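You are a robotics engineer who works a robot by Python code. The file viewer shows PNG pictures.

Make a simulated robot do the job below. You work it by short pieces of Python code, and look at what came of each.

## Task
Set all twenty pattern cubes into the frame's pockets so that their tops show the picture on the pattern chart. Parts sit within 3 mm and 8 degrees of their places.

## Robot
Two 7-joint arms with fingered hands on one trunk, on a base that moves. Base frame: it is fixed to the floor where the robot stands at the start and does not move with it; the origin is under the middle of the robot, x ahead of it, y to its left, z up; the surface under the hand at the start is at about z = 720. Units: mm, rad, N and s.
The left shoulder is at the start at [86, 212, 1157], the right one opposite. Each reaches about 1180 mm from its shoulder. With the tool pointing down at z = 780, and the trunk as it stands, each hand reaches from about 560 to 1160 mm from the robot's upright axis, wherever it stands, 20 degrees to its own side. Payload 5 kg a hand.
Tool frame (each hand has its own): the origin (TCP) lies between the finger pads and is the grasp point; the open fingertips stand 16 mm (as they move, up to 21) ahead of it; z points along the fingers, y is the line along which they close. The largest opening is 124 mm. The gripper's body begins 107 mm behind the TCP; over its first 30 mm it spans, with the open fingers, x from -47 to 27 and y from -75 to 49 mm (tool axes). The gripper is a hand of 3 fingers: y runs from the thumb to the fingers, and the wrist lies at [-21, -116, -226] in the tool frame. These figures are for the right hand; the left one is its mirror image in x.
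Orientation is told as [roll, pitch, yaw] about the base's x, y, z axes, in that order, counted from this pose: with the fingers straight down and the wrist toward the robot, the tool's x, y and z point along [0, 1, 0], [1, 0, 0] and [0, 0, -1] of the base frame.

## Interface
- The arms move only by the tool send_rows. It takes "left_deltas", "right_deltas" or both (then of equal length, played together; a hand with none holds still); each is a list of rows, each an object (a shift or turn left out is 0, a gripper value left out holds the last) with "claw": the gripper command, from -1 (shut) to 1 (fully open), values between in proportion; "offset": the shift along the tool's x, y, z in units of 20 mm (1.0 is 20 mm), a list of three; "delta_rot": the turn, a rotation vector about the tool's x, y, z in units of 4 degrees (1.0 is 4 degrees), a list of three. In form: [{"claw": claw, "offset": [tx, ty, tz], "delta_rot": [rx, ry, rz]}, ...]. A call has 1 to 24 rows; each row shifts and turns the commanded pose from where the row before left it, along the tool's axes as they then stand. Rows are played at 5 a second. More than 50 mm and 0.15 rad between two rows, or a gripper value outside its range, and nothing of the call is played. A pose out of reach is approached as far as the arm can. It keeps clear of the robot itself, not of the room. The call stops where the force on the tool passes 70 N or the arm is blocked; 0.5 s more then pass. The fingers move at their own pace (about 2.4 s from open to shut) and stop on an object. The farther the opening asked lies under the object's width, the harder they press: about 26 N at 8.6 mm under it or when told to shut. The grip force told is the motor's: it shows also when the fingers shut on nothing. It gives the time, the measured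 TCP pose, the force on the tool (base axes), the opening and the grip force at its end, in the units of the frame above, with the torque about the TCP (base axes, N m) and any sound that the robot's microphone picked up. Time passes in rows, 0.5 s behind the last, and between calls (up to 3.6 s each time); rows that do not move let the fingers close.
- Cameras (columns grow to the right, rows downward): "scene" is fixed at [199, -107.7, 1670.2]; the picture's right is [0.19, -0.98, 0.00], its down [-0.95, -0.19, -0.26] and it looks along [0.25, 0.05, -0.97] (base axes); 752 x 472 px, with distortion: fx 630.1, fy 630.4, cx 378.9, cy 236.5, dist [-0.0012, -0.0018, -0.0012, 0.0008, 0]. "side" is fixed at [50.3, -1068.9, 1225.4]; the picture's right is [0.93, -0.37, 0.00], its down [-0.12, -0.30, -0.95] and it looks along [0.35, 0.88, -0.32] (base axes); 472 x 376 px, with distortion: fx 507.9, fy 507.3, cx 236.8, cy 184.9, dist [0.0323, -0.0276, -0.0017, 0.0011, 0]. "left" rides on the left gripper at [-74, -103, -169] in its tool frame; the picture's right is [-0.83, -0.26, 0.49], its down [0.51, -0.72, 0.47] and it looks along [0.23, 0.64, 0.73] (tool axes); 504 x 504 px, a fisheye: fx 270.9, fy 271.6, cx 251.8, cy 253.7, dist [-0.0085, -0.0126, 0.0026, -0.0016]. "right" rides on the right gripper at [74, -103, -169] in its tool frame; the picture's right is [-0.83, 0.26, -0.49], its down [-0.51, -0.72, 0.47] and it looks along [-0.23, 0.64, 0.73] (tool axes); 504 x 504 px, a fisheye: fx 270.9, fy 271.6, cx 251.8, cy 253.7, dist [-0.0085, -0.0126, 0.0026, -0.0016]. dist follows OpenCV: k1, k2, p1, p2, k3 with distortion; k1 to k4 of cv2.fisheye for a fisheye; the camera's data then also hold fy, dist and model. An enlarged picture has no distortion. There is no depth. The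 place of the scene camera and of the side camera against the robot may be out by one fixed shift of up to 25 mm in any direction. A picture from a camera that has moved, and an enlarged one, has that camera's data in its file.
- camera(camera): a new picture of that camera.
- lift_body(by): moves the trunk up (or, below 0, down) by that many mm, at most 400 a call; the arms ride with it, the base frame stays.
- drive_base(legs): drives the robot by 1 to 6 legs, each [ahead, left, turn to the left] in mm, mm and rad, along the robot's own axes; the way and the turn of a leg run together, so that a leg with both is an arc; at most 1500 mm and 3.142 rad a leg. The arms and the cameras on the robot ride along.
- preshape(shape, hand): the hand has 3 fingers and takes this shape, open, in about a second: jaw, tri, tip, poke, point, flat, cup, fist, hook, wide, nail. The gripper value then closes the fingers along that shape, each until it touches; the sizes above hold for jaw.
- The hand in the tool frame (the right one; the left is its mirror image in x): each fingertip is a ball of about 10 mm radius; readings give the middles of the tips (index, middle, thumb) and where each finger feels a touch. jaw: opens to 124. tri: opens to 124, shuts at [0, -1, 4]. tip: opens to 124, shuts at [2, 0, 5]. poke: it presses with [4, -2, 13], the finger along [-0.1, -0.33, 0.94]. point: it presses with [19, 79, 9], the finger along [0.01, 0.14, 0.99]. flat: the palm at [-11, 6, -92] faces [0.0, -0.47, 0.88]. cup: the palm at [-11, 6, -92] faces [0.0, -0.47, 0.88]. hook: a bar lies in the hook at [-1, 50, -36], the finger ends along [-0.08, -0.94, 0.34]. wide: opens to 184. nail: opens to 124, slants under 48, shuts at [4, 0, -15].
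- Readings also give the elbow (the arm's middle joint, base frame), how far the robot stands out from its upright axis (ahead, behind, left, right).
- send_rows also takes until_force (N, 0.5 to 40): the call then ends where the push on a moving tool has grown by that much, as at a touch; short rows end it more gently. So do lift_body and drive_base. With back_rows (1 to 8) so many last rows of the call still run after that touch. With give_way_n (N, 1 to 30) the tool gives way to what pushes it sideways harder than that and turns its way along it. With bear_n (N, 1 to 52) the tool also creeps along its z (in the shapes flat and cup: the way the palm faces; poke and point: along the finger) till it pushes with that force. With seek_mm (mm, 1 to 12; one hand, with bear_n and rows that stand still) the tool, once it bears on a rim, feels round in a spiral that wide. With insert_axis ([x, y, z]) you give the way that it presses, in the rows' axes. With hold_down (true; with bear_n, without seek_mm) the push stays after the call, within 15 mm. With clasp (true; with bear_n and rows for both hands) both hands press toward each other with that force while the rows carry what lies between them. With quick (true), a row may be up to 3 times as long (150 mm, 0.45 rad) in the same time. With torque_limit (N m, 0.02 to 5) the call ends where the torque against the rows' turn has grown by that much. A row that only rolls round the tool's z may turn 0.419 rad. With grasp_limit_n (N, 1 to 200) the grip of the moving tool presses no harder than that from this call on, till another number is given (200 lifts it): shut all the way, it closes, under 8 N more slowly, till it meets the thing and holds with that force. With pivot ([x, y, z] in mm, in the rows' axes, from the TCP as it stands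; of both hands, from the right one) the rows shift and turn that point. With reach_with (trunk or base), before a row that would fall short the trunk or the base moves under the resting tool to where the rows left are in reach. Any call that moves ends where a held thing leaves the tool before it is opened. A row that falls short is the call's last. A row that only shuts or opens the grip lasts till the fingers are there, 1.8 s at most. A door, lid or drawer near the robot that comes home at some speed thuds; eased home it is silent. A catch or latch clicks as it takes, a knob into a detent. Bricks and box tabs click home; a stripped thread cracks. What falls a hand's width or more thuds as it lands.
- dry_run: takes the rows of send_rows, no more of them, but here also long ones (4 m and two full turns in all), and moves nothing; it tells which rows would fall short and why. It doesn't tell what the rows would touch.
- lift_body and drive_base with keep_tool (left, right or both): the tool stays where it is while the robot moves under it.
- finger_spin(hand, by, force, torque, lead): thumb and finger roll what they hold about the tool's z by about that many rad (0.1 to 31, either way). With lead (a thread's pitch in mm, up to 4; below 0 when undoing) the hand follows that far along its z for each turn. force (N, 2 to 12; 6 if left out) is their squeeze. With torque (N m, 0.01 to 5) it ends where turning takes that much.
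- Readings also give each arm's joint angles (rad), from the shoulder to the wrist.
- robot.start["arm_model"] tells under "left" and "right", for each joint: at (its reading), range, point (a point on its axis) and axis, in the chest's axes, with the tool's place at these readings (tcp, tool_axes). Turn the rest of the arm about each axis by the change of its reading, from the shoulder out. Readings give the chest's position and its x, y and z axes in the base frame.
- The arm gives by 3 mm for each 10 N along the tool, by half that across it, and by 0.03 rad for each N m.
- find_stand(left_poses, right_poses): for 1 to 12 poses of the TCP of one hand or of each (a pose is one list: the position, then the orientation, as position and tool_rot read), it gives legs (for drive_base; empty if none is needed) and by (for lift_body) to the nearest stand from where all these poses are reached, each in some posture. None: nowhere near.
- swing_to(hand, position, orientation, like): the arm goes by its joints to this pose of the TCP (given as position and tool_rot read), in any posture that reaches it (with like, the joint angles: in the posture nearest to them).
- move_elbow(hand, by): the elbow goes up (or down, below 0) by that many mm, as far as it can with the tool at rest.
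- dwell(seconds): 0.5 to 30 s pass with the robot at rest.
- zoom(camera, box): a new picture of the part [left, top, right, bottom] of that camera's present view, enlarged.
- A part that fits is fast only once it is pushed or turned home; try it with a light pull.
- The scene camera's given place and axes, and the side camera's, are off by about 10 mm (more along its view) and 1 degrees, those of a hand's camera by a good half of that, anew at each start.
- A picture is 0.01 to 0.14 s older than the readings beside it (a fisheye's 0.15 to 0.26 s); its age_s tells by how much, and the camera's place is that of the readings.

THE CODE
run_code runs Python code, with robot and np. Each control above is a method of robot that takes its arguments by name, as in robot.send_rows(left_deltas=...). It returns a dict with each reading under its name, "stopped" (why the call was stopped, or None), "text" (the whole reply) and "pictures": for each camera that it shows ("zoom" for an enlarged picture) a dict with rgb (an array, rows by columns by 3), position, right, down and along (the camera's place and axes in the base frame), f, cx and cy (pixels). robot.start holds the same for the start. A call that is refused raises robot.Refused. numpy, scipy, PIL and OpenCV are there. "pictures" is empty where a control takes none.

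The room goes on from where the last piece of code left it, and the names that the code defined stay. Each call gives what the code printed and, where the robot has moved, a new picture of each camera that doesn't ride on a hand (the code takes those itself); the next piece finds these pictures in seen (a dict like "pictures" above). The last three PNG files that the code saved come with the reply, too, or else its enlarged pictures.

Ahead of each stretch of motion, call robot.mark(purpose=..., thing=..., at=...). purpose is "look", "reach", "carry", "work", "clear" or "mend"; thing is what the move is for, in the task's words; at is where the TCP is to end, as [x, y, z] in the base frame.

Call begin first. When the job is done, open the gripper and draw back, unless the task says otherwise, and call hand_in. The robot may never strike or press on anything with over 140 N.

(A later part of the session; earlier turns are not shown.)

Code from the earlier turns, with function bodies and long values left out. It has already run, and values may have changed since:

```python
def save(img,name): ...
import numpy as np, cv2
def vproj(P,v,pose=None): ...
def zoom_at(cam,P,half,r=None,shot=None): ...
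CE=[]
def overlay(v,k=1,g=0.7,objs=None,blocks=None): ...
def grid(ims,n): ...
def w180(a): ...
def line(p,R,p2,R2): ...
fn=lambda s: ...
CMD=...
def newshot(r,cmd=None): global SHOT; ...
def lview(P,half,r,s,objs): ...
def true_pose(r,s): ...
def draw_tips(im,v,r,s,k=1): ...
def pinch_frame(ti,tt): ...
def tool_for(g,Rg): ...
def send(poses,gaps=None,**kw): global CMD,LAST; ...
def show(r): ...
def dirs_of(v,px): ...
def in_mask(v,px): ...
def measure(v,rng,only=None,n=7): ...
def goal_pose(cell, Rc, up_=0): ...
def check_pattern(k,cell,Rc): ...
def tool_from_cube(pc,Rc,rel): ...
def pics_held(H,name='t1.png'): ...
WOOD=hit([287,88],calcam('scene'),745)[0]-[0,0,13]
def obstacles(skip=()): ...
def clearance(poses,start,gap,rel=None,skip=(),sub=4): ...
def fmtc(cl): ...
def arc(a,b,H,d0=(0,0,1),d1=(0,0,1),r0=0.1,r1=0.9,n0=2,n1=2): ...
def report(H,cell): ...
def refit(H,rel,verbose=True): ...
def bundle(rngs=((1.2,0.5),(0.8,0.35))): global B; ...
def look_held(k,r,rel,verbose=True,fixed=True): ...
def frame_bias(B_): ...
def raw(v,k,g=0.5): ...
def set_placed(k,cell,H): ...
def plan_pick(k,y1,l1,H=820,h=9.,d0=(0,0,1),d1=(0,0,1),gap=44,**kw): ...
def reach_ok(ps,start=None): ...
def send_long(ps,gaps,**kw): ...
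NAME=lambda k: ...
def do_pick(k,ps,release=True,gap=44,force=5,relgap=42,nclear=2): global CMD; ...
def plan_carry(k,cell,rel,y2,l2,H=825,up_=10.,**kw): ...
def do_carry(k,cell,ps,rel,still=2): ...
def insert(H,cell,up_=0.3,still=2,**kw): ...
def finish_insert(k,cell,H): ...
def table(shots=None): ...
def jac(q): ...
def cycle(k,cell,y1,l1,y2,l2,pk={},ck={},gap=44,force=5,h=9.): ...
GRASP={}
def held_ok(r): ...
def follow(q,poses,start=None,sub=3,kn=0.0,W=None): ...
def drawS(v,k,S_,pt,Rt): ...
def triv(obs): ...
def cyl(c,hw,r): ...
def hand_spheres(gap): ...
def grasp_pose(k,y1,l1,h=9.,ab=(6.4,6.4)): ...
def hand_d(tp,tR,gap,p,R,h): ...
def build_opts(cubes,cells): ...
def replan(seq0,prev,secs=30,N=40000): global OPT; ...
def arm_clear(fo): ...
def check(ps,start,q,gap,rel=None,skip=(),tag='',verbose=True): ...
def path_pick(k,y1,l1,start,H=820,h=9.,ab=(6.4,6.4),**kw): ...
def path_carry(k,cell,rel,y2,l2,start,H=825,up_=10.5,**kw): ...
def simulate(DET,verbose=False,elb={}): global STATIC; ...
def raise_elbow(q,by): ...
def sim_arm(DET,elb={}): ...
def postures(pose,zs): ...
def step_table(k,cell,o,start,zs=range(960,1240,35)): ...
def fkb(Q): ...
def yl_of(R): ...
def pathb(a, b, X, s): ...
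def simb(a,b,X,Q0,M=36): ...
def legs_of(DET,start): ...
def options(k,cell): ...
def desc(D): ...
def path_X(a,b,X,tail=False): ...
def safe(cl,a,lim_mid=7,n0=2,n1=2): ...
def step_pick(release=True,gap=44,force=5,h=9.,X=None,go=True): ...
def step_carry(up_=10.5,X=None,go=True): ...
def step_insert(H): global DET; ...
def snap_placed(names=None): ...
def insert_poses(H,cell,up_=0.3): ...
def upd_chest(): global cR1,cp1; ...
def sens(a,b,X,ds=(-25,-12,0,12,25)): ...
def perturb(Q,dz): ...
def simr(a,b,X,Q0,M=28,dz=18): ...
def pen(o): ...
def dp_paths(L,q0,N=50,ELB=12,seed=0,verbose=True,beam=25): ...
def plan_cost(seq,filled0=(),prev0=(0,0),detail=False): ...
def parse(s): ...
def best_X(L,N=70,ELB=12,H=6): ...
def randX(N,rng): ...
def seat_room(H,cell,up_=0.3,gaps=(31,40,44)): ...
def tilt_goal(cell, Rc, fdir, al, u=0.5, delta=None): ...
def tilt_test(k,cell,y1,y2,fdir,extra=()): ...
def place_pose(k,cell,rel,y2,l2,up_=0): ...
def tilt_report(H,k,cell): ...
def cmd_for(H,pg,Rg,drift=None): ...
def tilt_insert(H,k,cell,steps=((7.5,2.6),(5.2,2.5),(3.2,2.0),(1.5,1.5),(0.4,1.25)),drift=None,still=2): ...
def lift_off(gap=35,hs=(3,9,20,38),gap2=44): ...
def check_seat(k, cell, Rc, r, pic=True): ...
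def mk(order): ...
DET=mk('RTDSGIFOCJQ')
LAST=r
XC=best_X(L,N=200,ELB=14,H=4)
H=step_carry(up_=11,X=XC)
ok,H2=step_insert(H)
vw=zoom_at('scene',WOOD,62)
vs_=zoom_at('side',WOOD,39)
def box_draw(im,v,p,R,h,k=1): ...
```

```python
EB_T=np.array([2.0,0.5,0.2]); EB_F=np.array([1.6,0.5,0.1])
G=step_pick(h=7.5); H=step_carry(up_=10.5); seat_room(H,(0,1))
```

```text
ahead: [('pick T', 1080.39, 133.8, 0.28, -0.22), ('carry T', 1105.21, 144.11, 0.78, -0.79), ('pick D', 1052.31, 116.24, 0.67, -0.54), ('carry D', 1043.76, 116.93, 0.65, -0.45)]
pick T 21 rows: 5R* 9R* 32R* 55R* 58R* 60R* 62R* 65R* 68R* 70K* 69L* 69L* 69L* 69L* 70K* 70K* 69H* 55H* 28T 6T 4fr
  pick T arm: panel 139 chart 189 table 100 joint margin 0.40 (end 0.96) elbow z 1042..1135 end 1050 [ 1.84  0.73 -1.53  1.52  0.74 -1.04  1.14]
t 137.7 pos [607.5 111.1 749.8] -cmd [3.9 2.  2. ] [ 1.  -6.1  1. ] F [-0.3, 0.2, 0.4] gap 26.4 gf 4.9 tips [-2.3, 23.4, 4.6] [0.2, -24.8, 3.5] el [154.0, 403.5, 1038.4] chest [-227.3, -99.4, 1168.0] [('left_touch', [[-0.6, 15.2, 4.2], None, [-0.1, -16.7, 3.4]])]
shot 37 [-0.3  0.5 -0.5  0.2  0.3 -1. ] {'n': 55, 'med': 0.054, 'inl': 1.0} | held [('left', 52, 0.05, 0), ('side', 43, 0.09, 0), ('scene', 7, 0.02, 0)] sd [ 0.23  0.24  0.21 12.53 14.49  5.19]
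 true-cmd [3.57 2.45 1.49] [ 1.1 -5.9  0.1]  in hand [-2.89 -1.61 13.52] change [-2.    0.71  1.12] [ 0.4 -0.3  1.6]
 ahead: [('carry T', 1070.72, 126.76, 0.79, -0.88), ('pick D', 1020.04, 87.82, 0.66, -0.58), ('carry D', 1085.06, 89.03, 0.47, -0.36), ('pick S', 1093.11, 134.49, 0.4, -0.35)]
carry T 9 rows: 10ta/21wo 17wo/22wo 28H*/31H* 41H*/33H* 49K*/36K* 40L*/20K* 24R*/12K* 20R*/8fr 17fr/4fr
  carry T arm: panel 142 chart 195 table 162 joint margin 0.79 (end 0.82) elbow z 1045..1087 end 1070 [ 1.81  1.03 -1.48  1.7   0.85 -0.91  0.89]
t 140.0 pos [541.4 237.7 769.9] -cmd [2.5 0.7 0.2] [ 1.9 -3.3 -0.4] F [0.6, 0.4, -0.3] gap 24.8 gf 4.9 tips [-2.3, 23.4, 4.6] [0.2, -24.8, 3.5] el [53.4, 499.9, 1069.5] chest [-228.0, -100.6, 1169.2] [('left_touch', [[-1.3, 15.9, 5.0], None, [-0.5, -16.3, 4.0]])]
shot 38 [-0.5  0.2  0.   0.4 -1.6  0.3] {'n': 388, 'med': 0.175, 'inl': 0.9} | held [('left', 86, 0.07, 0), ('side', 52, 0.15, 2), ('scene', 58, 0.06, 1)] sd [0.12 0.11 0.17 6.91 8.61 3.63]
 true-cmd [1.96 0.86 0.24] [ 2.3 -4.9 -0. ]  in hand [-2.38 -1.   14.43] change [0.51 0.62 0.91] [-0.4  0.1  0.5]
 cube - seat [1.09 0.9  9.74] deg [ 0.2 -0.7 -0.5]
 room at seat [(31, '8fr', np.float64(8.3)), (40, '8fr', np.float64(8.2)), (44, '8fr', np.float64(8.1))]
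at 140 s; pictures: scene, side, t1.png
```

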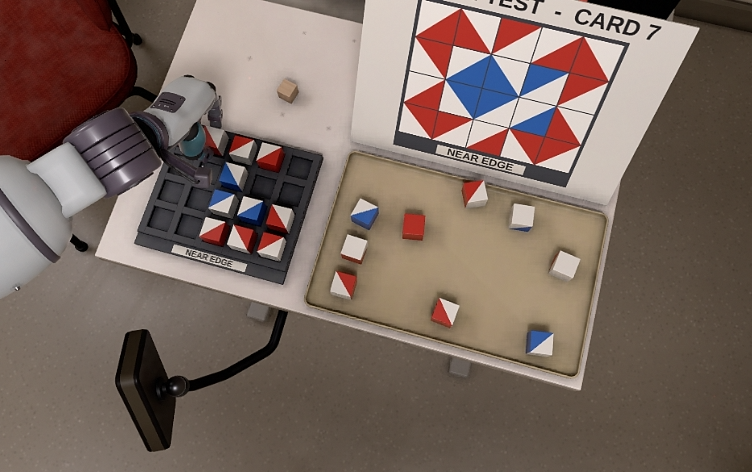

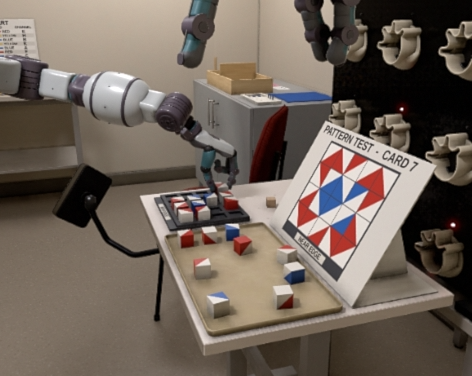

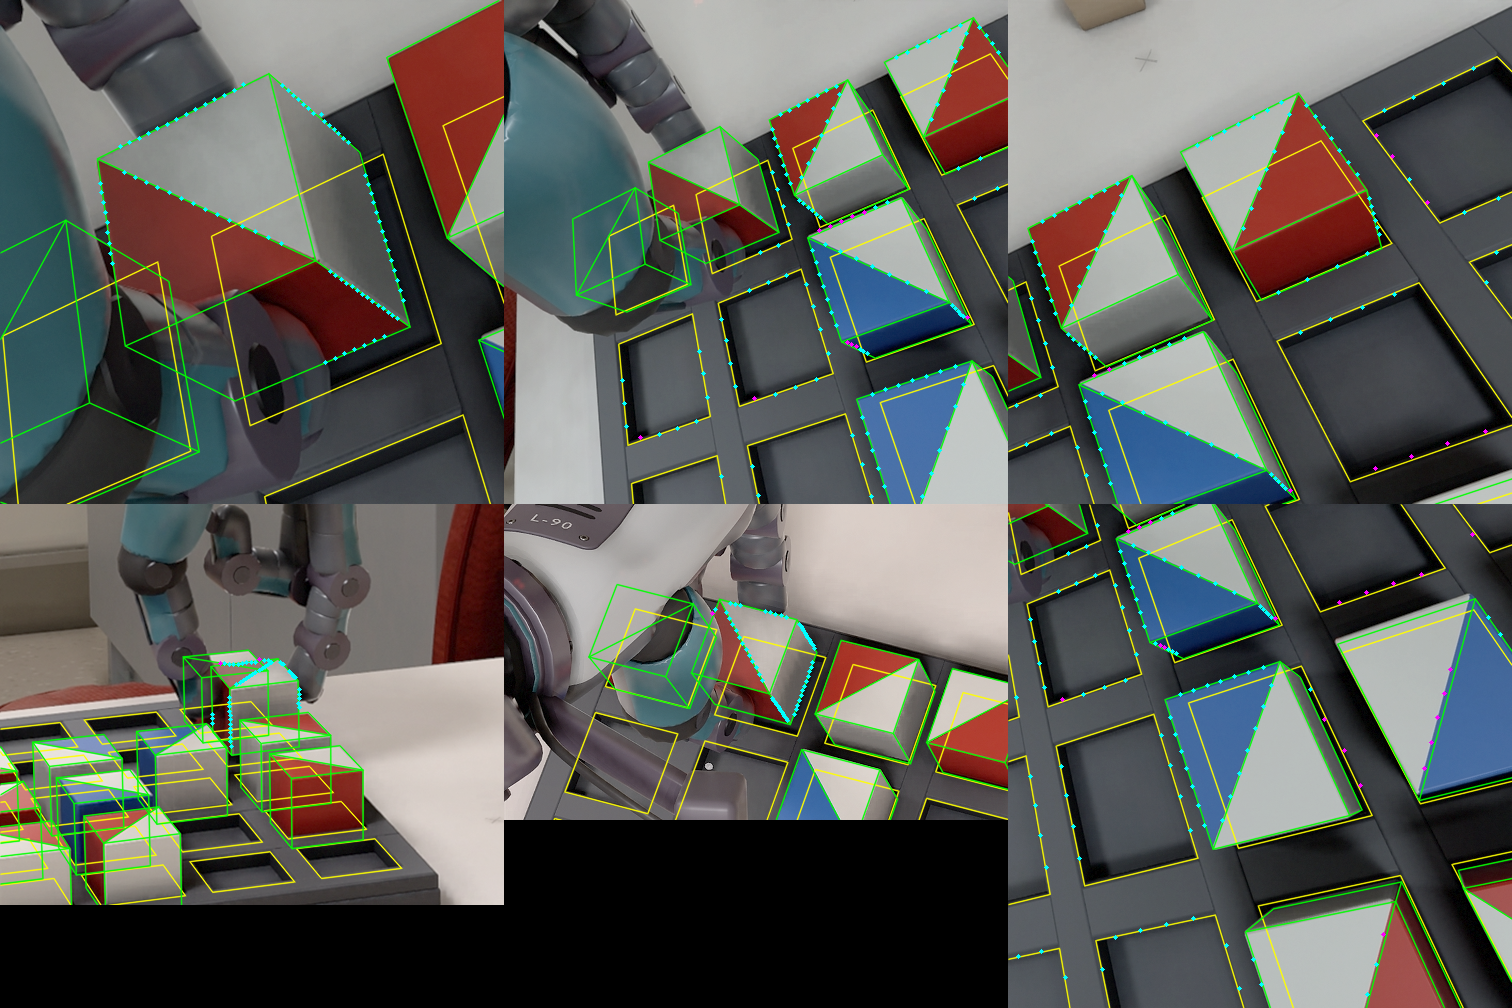

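```python
DRIFT=np.array([0.5,0.,0.])
print(DET[0])
ok,H2=step_insert(H)
print(ok)
```

```text
('T', (0, 1), (5, 0, -4, 0, 0, None, 0, (9, 9)), 0)
t 141.6 pos [539.8 235.5 760.5] -cmd [ 2.3 -0.7  0.3] [ 5.8 -6.   0.8] F [-0.2, 0.4, -0.3] gap 25.6 gf 5.1 tips [-2.3, 23.4, 4.6] [-0.7, -24.3, 4.1] el [57.0, 497.4, 1067.2] chest [-228.0, -100.6, 1169.2] [('left_touch', [[-0.6, 15.8, 5.2], None, [-1.0, -16.2, 3.7]])]
 mean force [0.08, 0.08, -0.26]
shot 39 [-0.1  2.  -0.3 -0.9 -1.7 -0.9] {'n': 367, 'med': 0.166, 'inl': 0.9} | held [('left', 63, 0.06, 0), ('side', 40, 0.02, 0), ('scene', 38, 0.08, 0)] sd [ 0.14  0.14  0.15  8.69 10.43  3.94]
 true-cmd [ 2.2   1.25 -0.09] [ 4.9 -7.7 -0.2]  in hand [-2.9  -0.91 14.14] change [-0.52  0.09 -0.29] [ 0.1  0.1 -1.4]
 cube - seat [-0.14 -0.09  0.26] deg [ 0.2 -0.1  1.4]
SEATED
True
at 142 s; pictures: scene, side, t1.png
```

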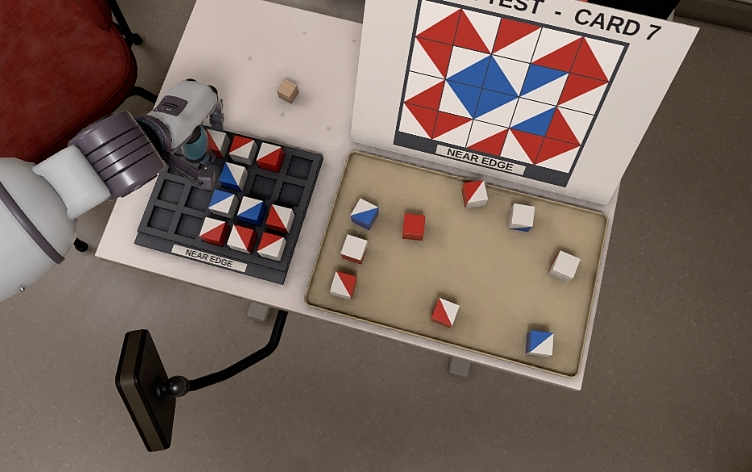

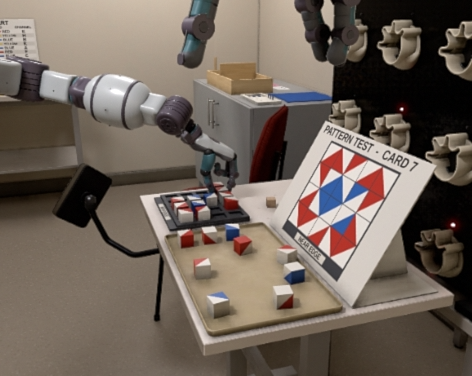

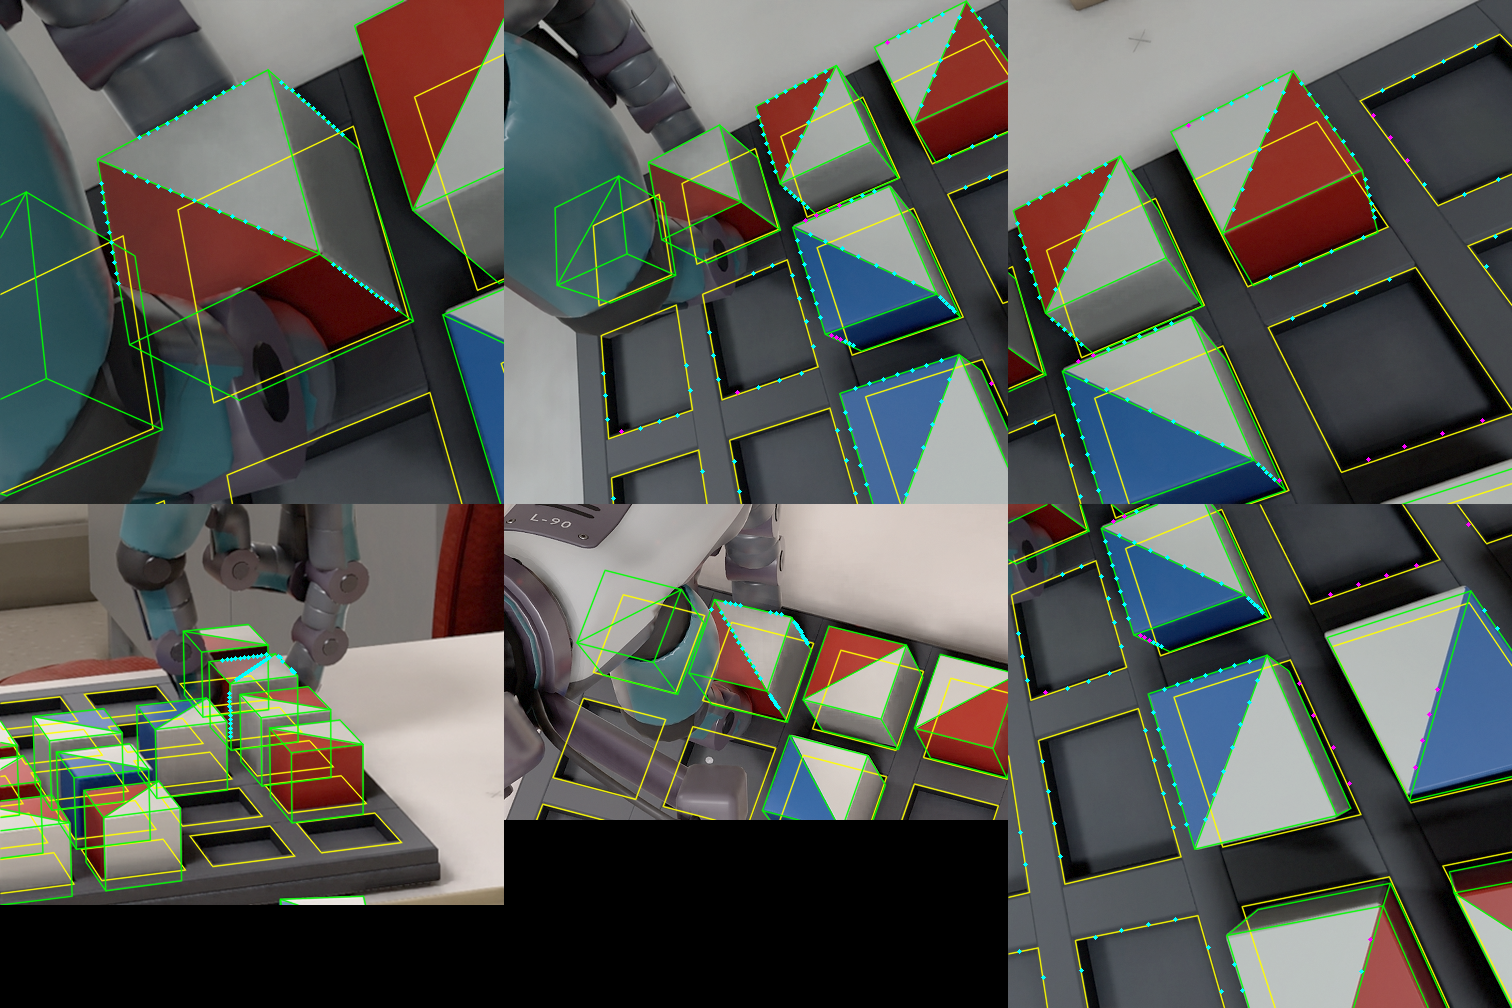

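```python
print(DET)
G=step_pick()
```

```text
[('D', (2, 1), (-89, -45, -4, 45, 0, (6.4, 6.4), 0, (9, 9)), 0), ('S', (1, 3), (-87, 0, -94, 0, 0, None, 0, (9, 9)), 0), ('G', (2, 0), (5, 40, -4, -50, 0, (6.4, 6.4), 0, (9, 9)), 0), ('I', (3, 0), (-14, 42, -94, -48, 0, (6.4, 6.4), 0, (9, 9)), 0), ('F', (1, 1), (-107, 0, -94, 0, 0, None, 0, (9, 9)), 0), ('O', (1, 0), (-94, 0, -94, 0, 0, None, 0, (9, 9)), 0), ('C', (3, 1), (20, 0, -4, 0, 0, None, 0, (9, 9)), 0), ('J', (0, 4), (-8, 45, -4, -45, 0, (6.4, 6.4), 0, (9, 9)), 0), ('Q', (1, 4), (-11, 0, -94, 0, 0, None, 0, (9, 9)), 0)]
 ahead: [('pick D', 1020.95, 88.07, 0.66, -0.57), ('carry D', 1061.22, 89.22, 0.62, -0.41), ('pick S', 1034.63, 82.8, 0.54, -0.39), ('carry S', 1090.75, 105.67, 0.73, -0.73)]
pick D 17 rows: 2T* 8T* 22T* 28L* 35L* 42H* 49H* 65N* 59F 57F 59F 56C 53C 44D 24D 5D 4D
  pick D arm: panel 106 chart 237 table 98 joint margin 0.66 (end 0.81) elbow z 1021..1089 end 1021 [ 1.84  0.41 -1.71  1.69  0.41 -0.59  0.07]
t 148.0 pos [ 504.8 -261.3  749.8] -cmd [2.4 0.5 0.5] [-0.5 -5.3  3.4] F [0.4, -0.4, 0.3] gap 25.9 gf 5.0 tips [-1.1, 21.1, 5.6] [-0.1, -27.1, 2.2] el [221.5, 264.7, 1021.8] chest [-228.8, -100.1, 1170.7] [('left_touch', [[-0.5, 13.6, 5.9], None, [0.5, -18.1, 4.6]])]
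shot 40 [-0.3 -0.5  0.4  0.4  0.   0.2] {'n': 90, 'med': 0.088, 'inl': 1.0} | held [('left', 37, 0.06, 1), ('side', 8, 0.18, 0), ('scene', 27, 0.06, 0)] sd [ 0.18  0.15  0.22 14.24 11.2  12.39]
 true-cmd [ 2.09 -0.07  0.89] [-0.2 -5.3  3.6]  in hand [-1.43 -2.77 13.02] change [-0.54 -0.42  0.08] [ 0.6 -0.5 -0. ]
at 148 s; pictures: scene, side, 444_zoom.png, 445_zoom.png, 446_zoom.png
```

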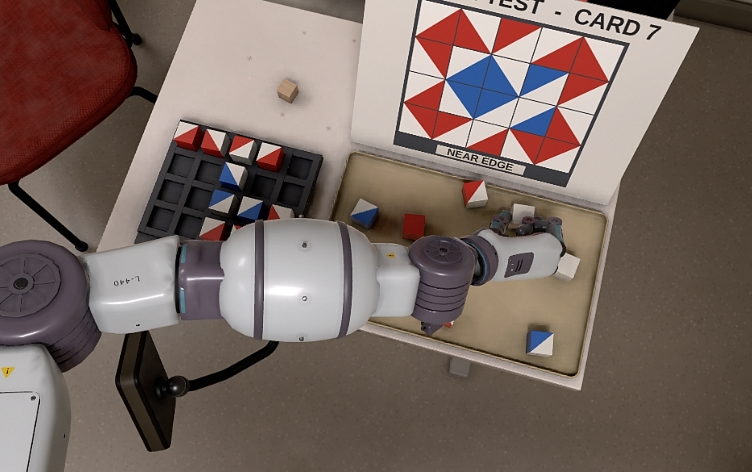

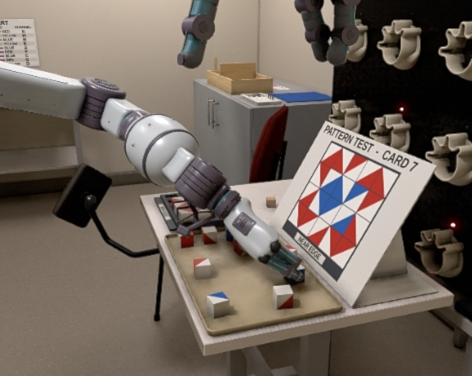

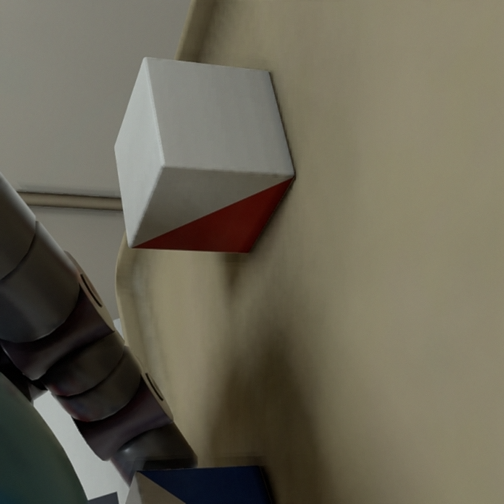

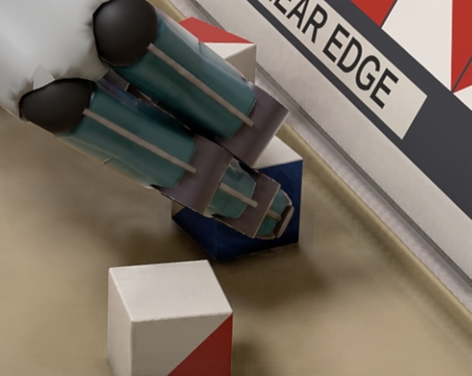

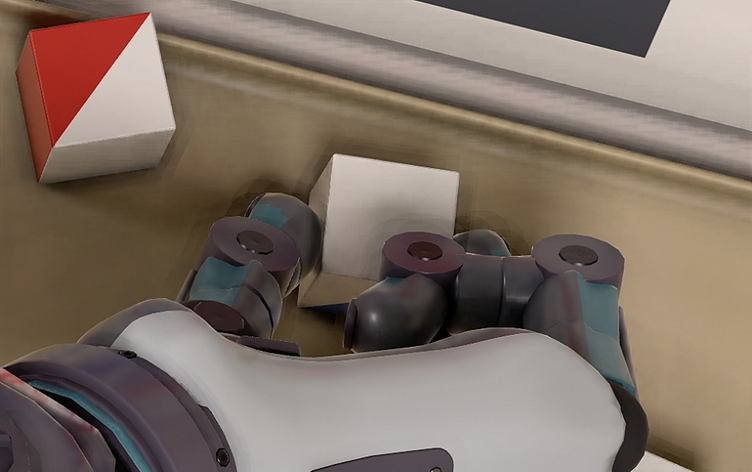

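```python
H=step_carry(up_=11)
print(seat_room(H,DET[0][1]))
```

```text
ahead: [('carry D', 1064.2, 91.35, 0.64, -0.39), ('pick S', 1028.11, 76.21, 0.56, -0.39), ('carry S', 1087.14, 98.41, 0.74, -0.75), ('pick G', 1030.71, 37.31, 0.45, -0.31)]
carry D 21 rows: 14ta/16ri 28C/18ri 31C/20C 37C/20C 42C/24C 45C/26C 46G/29G 48G/30G 53F/33G 53F/34F 55F/36F 57F/39F 51N*/35N* 51N*/34N* 50P*/35N* 47A*/34P* 43A*/30A* 36A*/19A* 27B*/9A* 19fr/8fr 16fr/5fr
  carry D arm: panel 118 chart 245 table 90 joint margin 0.70 (end 0.70) elbow z 1034..1095 end 1063 [ 1.53  1.26 -1.35  1.65  2.16 -0.41  0.05]
t 152.7 pos [450.9 251.1 765.4] -cmd [2.1 0.2 0.5] [ 5.4 -2.6  0.4] F [-0.2, 0.4, 0.2] gap 26.4 gf 5.0 tips [-1.9, 20.9, 5.2] [0.1, -27.7, 4.5] el [-59.7, 557.1, 1061.9] chest [-227.4, -101.4, 1169.2] [('left_touch', [[-2.0, 14.2, 5.3], None, [-0.7, -18.0, 4.7]])]
shot 41 [-1.   1.4 -0.5 -4.  -1.9  0.3] {'n': 757, 'med': 0.141, 'inl': 0.93} | held [('left', 75, 0.07, 0), ('side', 68, 0.06, 0), ('scene', 80, 0.06, 0)] sd [0.07 0.07 0.1  5.69 5.75 4.29]
 true-cmd [ 1.11  1.6  -0.04] [ 1.3 -4.5  0.7]  in hand [-1.25 -2.3  13.17] change [0.18 0.47 0.15] [-1.   0.1  0.1]
 cube - seat [ 0.02  1.13 10.61] deg [ 0.2 -1.   0.7]
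 room at seat [(31, '6fr', np.float64(6.1)), (40, '6fr', np.float64(6.1)), (44, '6fr', np.float64(6.1))]
None
at 153 s; pictures: scene, side, t1.png
```

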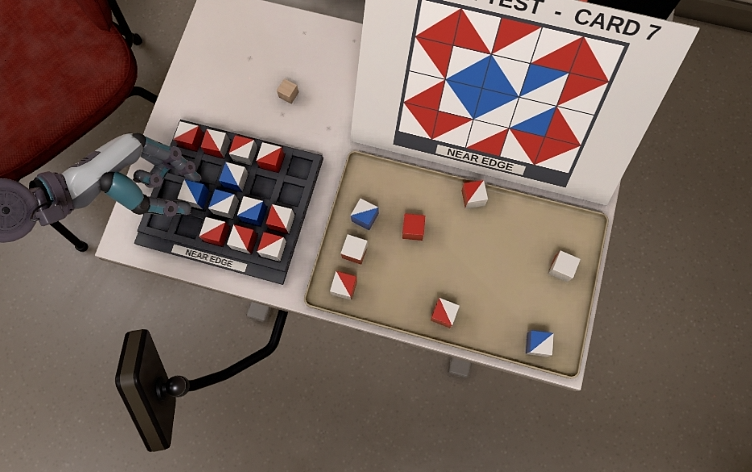

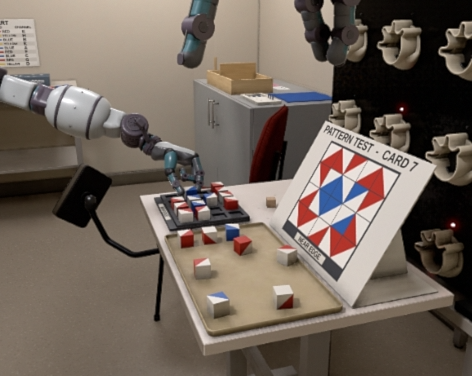

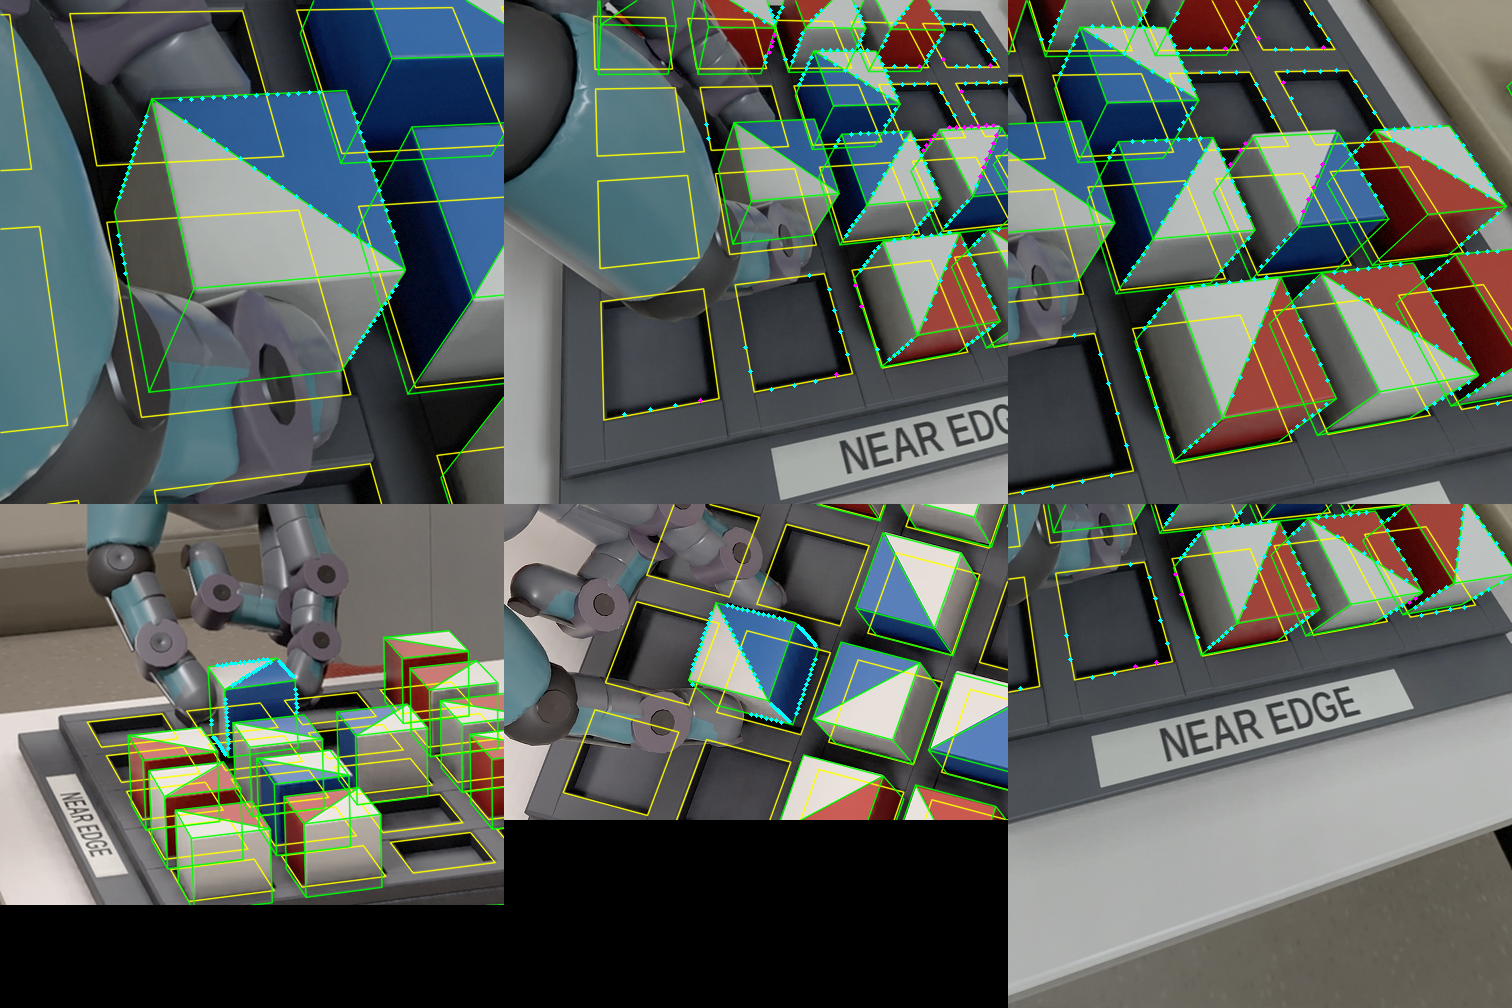

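```python
DRIFT=np.array([0.3,-0.1,0.])
ok,H2=step_insert(H)
print(ok)
```

```text
t 154.3 pos [450.2 249.2 753.6] -cmd [ 1.4 -0.7 -0.9] [ 4.5 -3.6  2.8] F [-1.0, -0.8, -0.1] gap 26.4 gf 4.8 tips [-1.9, 20.9, 5.2] [0.1, -27.7, 4.5] el [-53.2, 550.3, 1056.3] chest [-227.5, -101.4, 1169.2] [('left_touch', [[-1.7, 13.8, 4.7], None, [-0.7, -18.2, 4.2]])]
 mean force [-0.11, 0.13, 0.1]
shot 42 [ 0.   1.3  0.4 -2.7 -2.2  0.7] {'n': 670, 'med': 0.136, 'inl': 0.93} | held [('left', 68, 0.05, 0), ('side', 46, 0.1, 0), ('scene', 60, 0.08, 0)] sd [0.09 0.09 0.11 7.82 7.74 4.97]
 true-cmd [ 1.48  0.6  -0.55] [ 1.8 -5.8  3.5]  in hand [-1.27 -2.39 13.1 ] change [-0.02 -0.09 -0.07] [ 0.  -0.1 -0.1]
 cube - seat [ 0.02 -0.86 -0.16] deg [-0.1  0.   0.2]
SEATED
True
at 154 s; pictures: scene, side, t1.png
```

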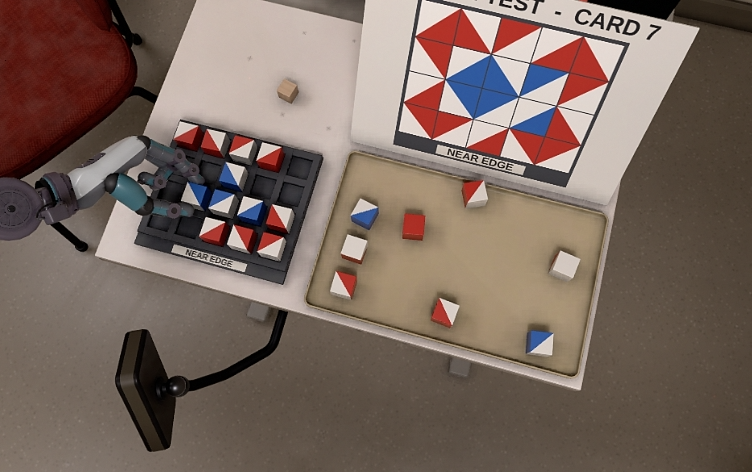

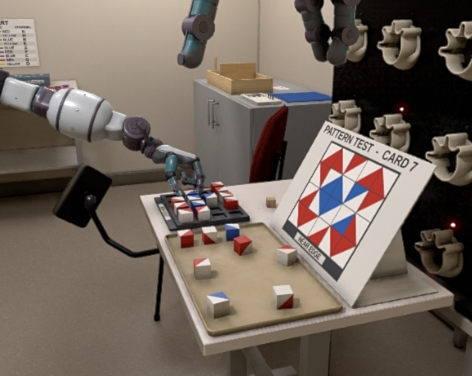

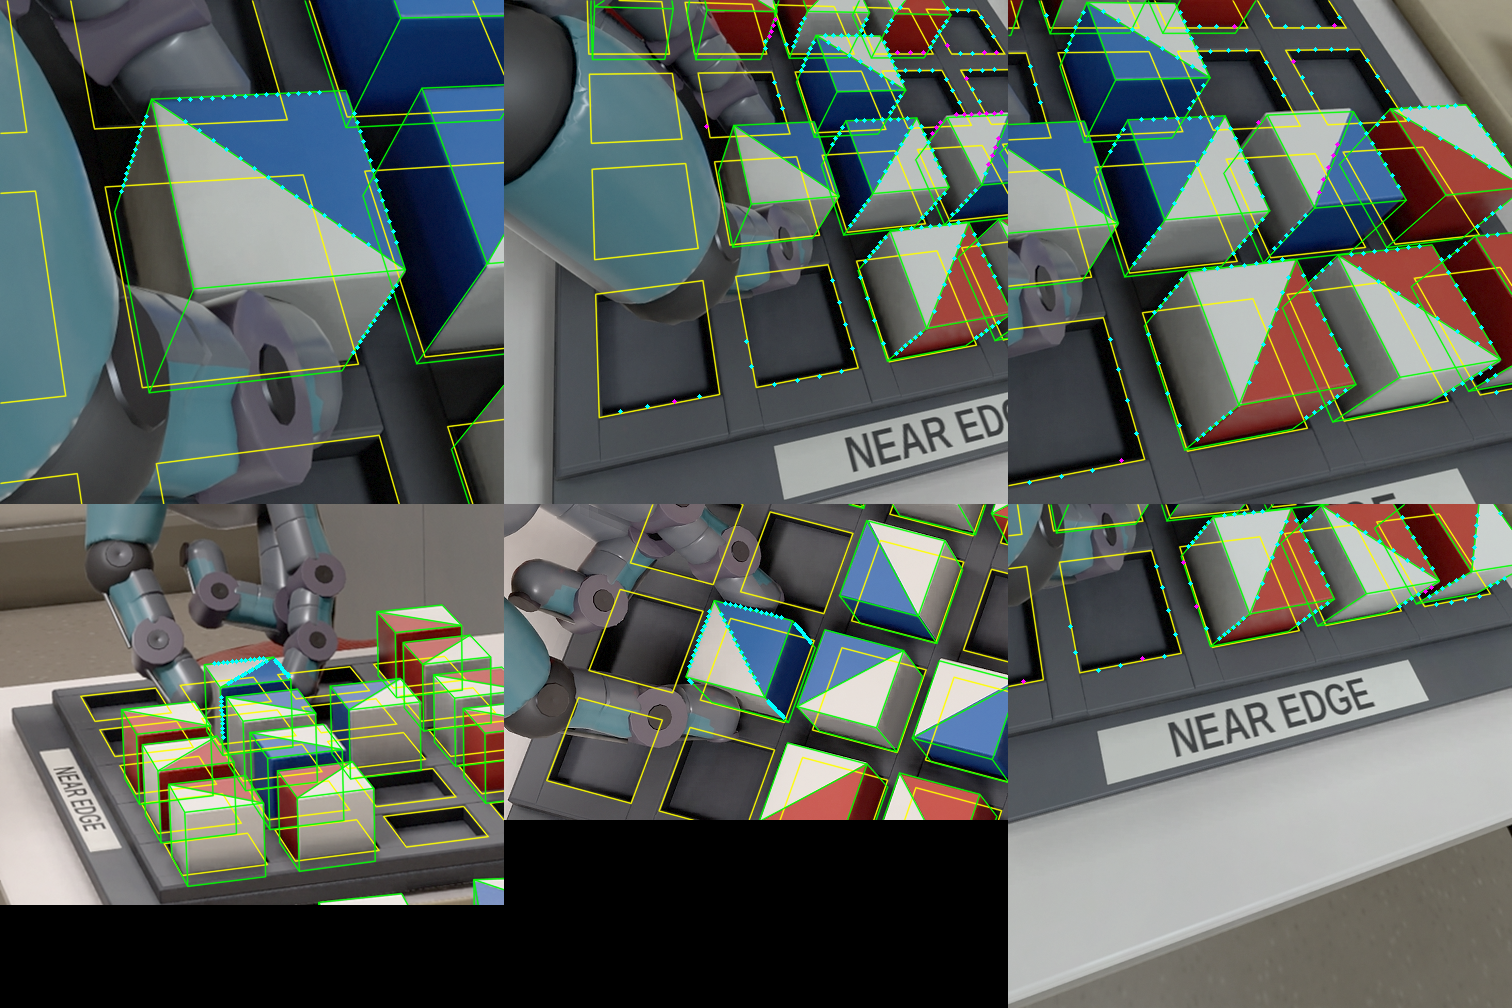

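```python
print(DET[0])
G=step_pick(h=6.3)
```

```text
('S', (1, 3), (-87, 0, -94, 0, 0, None, 0, (9, 9)), 0)
 ahead: [('pick S', 1022.63, 71.44, 0.59, -0.41), ('carry S', 1082.59, 91.89, 0.73, -0.76), ('pick G', 1025.47, 32.21, 0.55, -0.4), ('carry G', 1160.14, 36.43, 0.25, -0.65)]
pick S 17 rows: 5D* 8D* 21L* 31B* 38E* 43N* 46M* 55J 56O 57O 58Q 54Q 51Q 44S 25S 6S 4S
  pick S arm: panel 112 chart 279 table 96 joint margin 0.63 (end 0.75) elbow z 1022..1074 end 1022 [ 1.84  0.34 -1.61  1.73  1.34 -0.81 -0.1 ]
t 160.5 pos [ 329.4 -314.5  752.7] -cmd [ 2.8 -0.2 -0.4] [ 2.1 -3.   3.7] F [-0.5, -0.8, 0.6] gap 30.0 gf 4.5 tips [-1.8, 22.0, 5.2] [0.2, -26.2, 2.4] el [232.9, 235.2, 1029.6] chest [-227.6, -101.4, 1170.3] [('left_touch', [[-1.9, 14.2, 5.0], None, [-0.2, -18.2, 2.7]])]
Traceback (most recent call last):
  File "code83", line 2, in <module>
    G=step_pick(h=6.3)
  File "code49", line 21, in step_pick
    GRASP[k]=look_held(k,r,rel); return GRASP[k]
             ~~~~~~~~~^^^^^^^^^
  File "code27", line 15, in look_held
    return refit(dict(s=s,name=name,views=vs,r=r),rel,verbose)
  File "code26", line 19, in refit
    Bk=[b for v in vs[1:5] for b in measure(v,rng,st_)]; st1,sd1=solve(Bk,free=[sk],c=c)
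                                                                 ~~~~~^^^^^^^^^^^^^^^^^^
ValueError: need at least one array to concatenate
at 160 s; pictures: scene, side, 473_zoom.png, 474_zoom.png, 475_zoom.png
```

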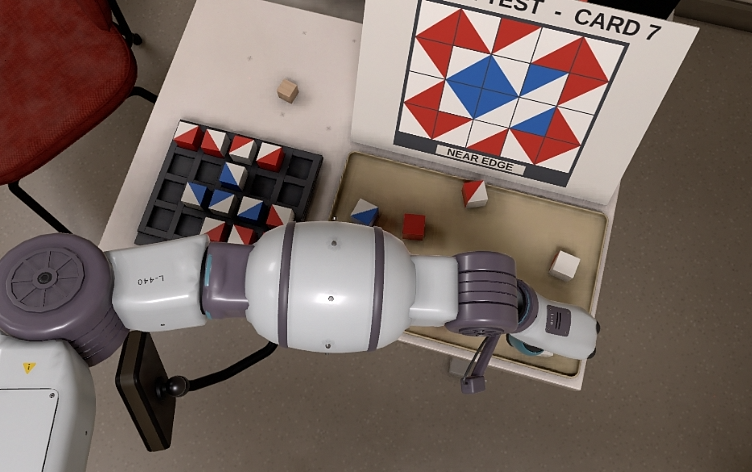

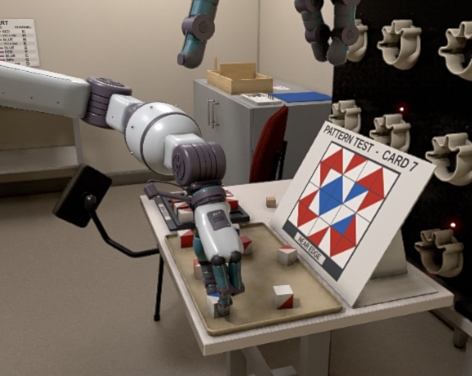

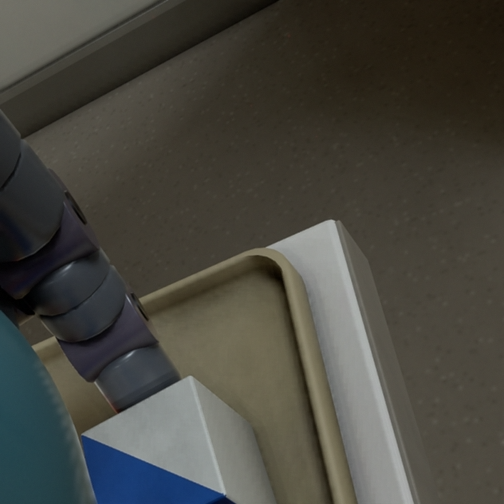

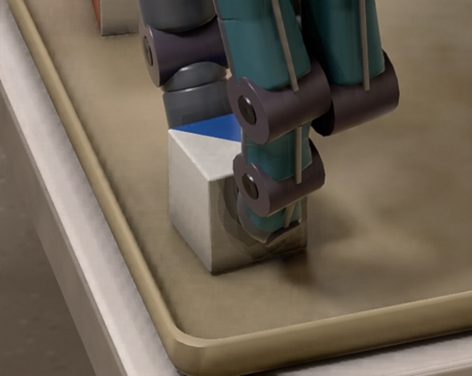

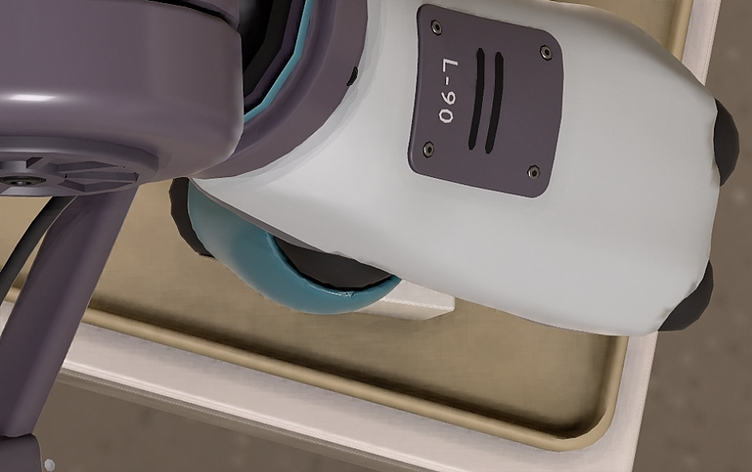

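```python
import inspect
src=inspect.getsource(refit).replace("Bk=[b for v in vs[1:5] for b in measure(v,rng,st_)]; st1,sd1=solve(Bk,free=[sk],c=c)",
 "Bk=[b for v in vs[1:5] for b in measure(v,rng,st_)]; st1,sd1=solve(Bk,free=[sk],c=c) if Bk else (None,None)")
exec(src)
k,cell,o,_=DET[0]
tp,tR,rel,_=grasp_pose(k,o[0],o[1],h=6.3,ab=o[5])
print(rel[0], held_ok(LAST), LAST['left_tcp position'] if 'left_tcp position' in LAST else list(LAST.keys()))
GRASP[k]=G=look_held(k,LAST,rel)
pics_held(G)
```

```text
[-0.888 -2.368 13.595] True ['stopped', 'text', 'clock', 'left_position', 'left_tool_rot', 'left_force', 'left_mean force', 'left_torque', 'left_finger_gap', 'left_grasp_force', 'left_shape', 'left_fingertips', 'left_touch', 'left_joint angles', 'left_elbow', 'right_position', 'right_tool_rot', 'right_force', 'right_mean force', 'right_torque', 'right_finger_gap', 'right_grasp_force', 'right_shape', 'right_fingertips', 'right_joint angles', 'right_elbow', "left joints allow a turn about the tool's z of", 'trunk travel left (down, up)', 'robot x, y, heading', 'stands out', 'chest position', 'chest axes', 'pictures']
shot 44 [-0.7  0.3  0.1 -0.1  0.1  0.1] None | held [('left', 46, 0.03, 0), ('side', 21, 0.12, 0)] sd [ 0.54  1.23  0.8  17.22 16.69  6.57]
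 true-cmd [ 2.01  0.13 -0.25] [ 2.  -3.   3.8]  in hand [-0.51 -2.16 12.78] change [ 0.37  0.21 -0.82] [-0.  -0.7  0.4]
at 160 s; pictures: t1.png
```

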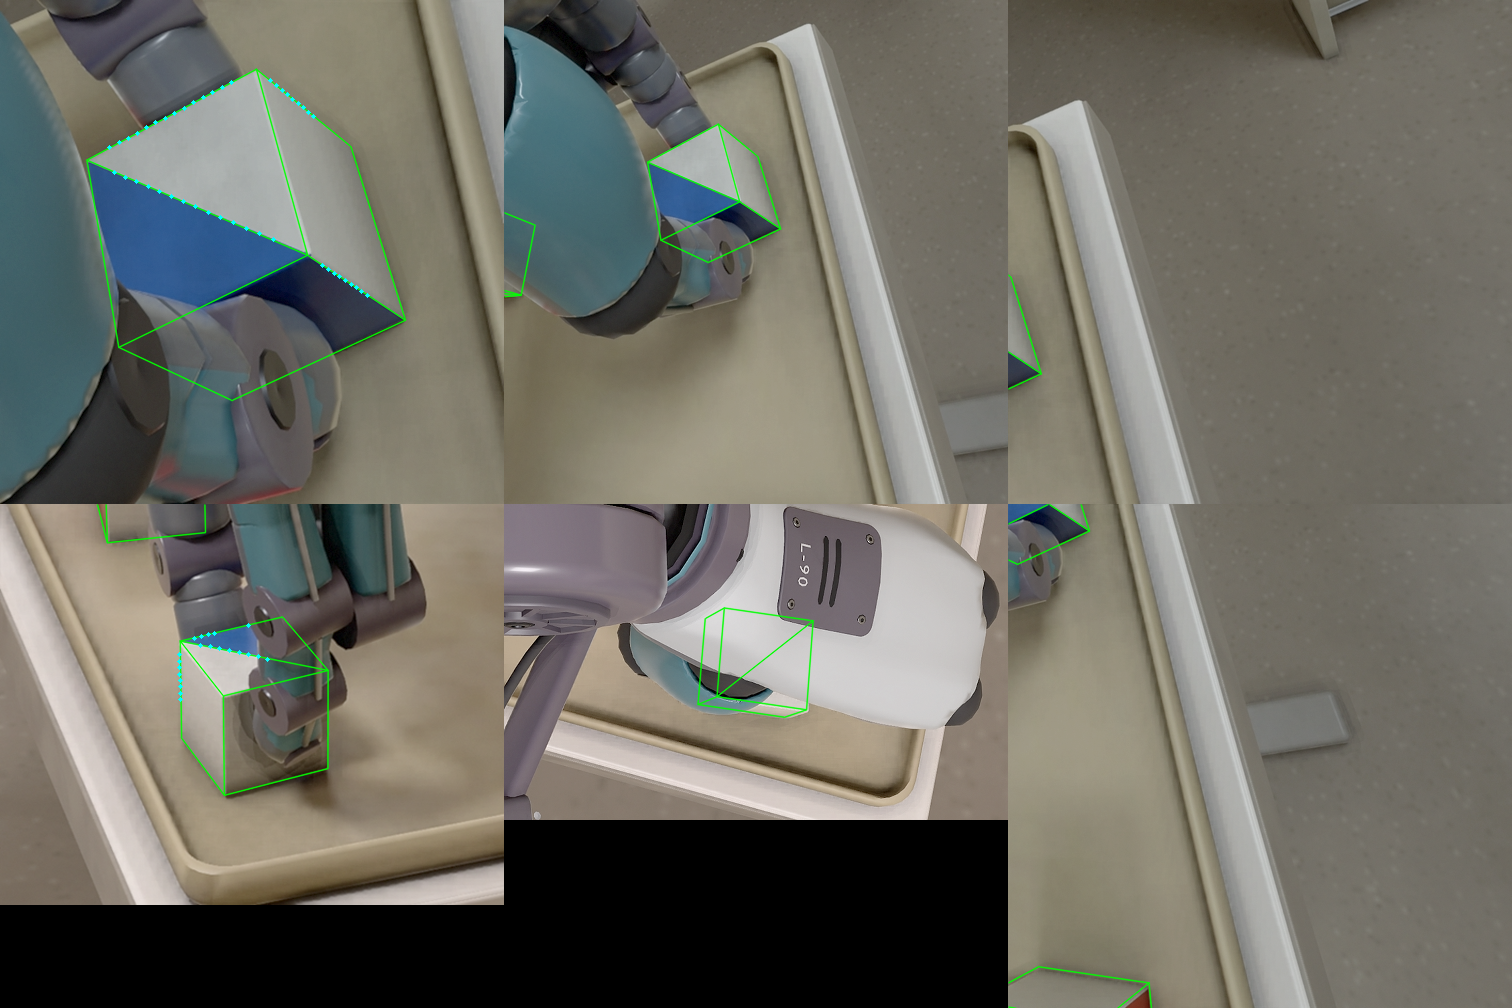

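```python
k,cell,o,_=DET[0]
H=step_carry(up_=9.5)
t=tilt_report(H,k,cell)
```

```text
ahead: [('carry S', 1088.21, 100.36, 0.73, -0.75), ('pick G', 1045.13, 39.84, 0.42, -0.33), ('carry G', 1172.94, 44.24, 0.2, -0.63), ('pick I', 996.91, 70.75, 0.23, -0.53)]
carry S 15 rows: 16ta/28ri 32ri/33ri 57ta/51ri 47Q/36Q 48Q/36Q 53Q/38Q 59Q/49Q 61J/46J 53J/43J 52J/43J 48N*/33N* 34N*/20N* 17L*/12P* 8L*/7fr 5L*/3fr
  carry S arm: panel 125 chart 234 table 167 joint margin 0.73 (end 0.82) elbow z 1037..1106 end 1087 [ 1.93  0.81 -1.56  1.47  1.78 -1.18 -1.04]
t 164.0 pos [485.2 136.6 772.7] -cmd [ 0.1 -0.3  1.9] [-0.6 -6.6  5.3] F [-0.3, 0.2, -0.2] gap 29.9 gf 5.0 tips [-1.8, 22.0, 5.2] [0.2, -26.2, 2.4] el [135.8, 433.4, 1086.2] chest [-227.9, -101.6, 1168.5] [('left_touch', [[-1.7, 13.9, 5.1], None, [-1.7, -17.2, 2.6]])]
shot 45 [-0.1  0.3 -0.6 -0.8 -1.4  0.2] {'n': 587, 'med': 0.189, 'inl': 0.86} | held [('left', 76, 0.05, 0), ('side', 44, 0.1, 2), ('scene', 19, 0.12, 0)] sd [ 0.1   0.11  0.16 12.3   7.3   5.3 ]
 true-cmd [ 0.04 -0.04  1.22] [-1.4 -8.   5.5]  in hand [-0.64 -1.9  12.64] change [-0.13  0.26 -0.14] [ 0.6 -0.6  0.3]
 cube - seat [-1.88 -4.27 14.52] deg [16.5 -1.   0.1]
 low edge: {'delta': 1.82, 'side': -1.6, 'u': 10.59, 'tilt': 16.51, 'roll': -0.19, 'yaw': 0.15}
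at 164 s; pictures: scene, side, t1.png
```

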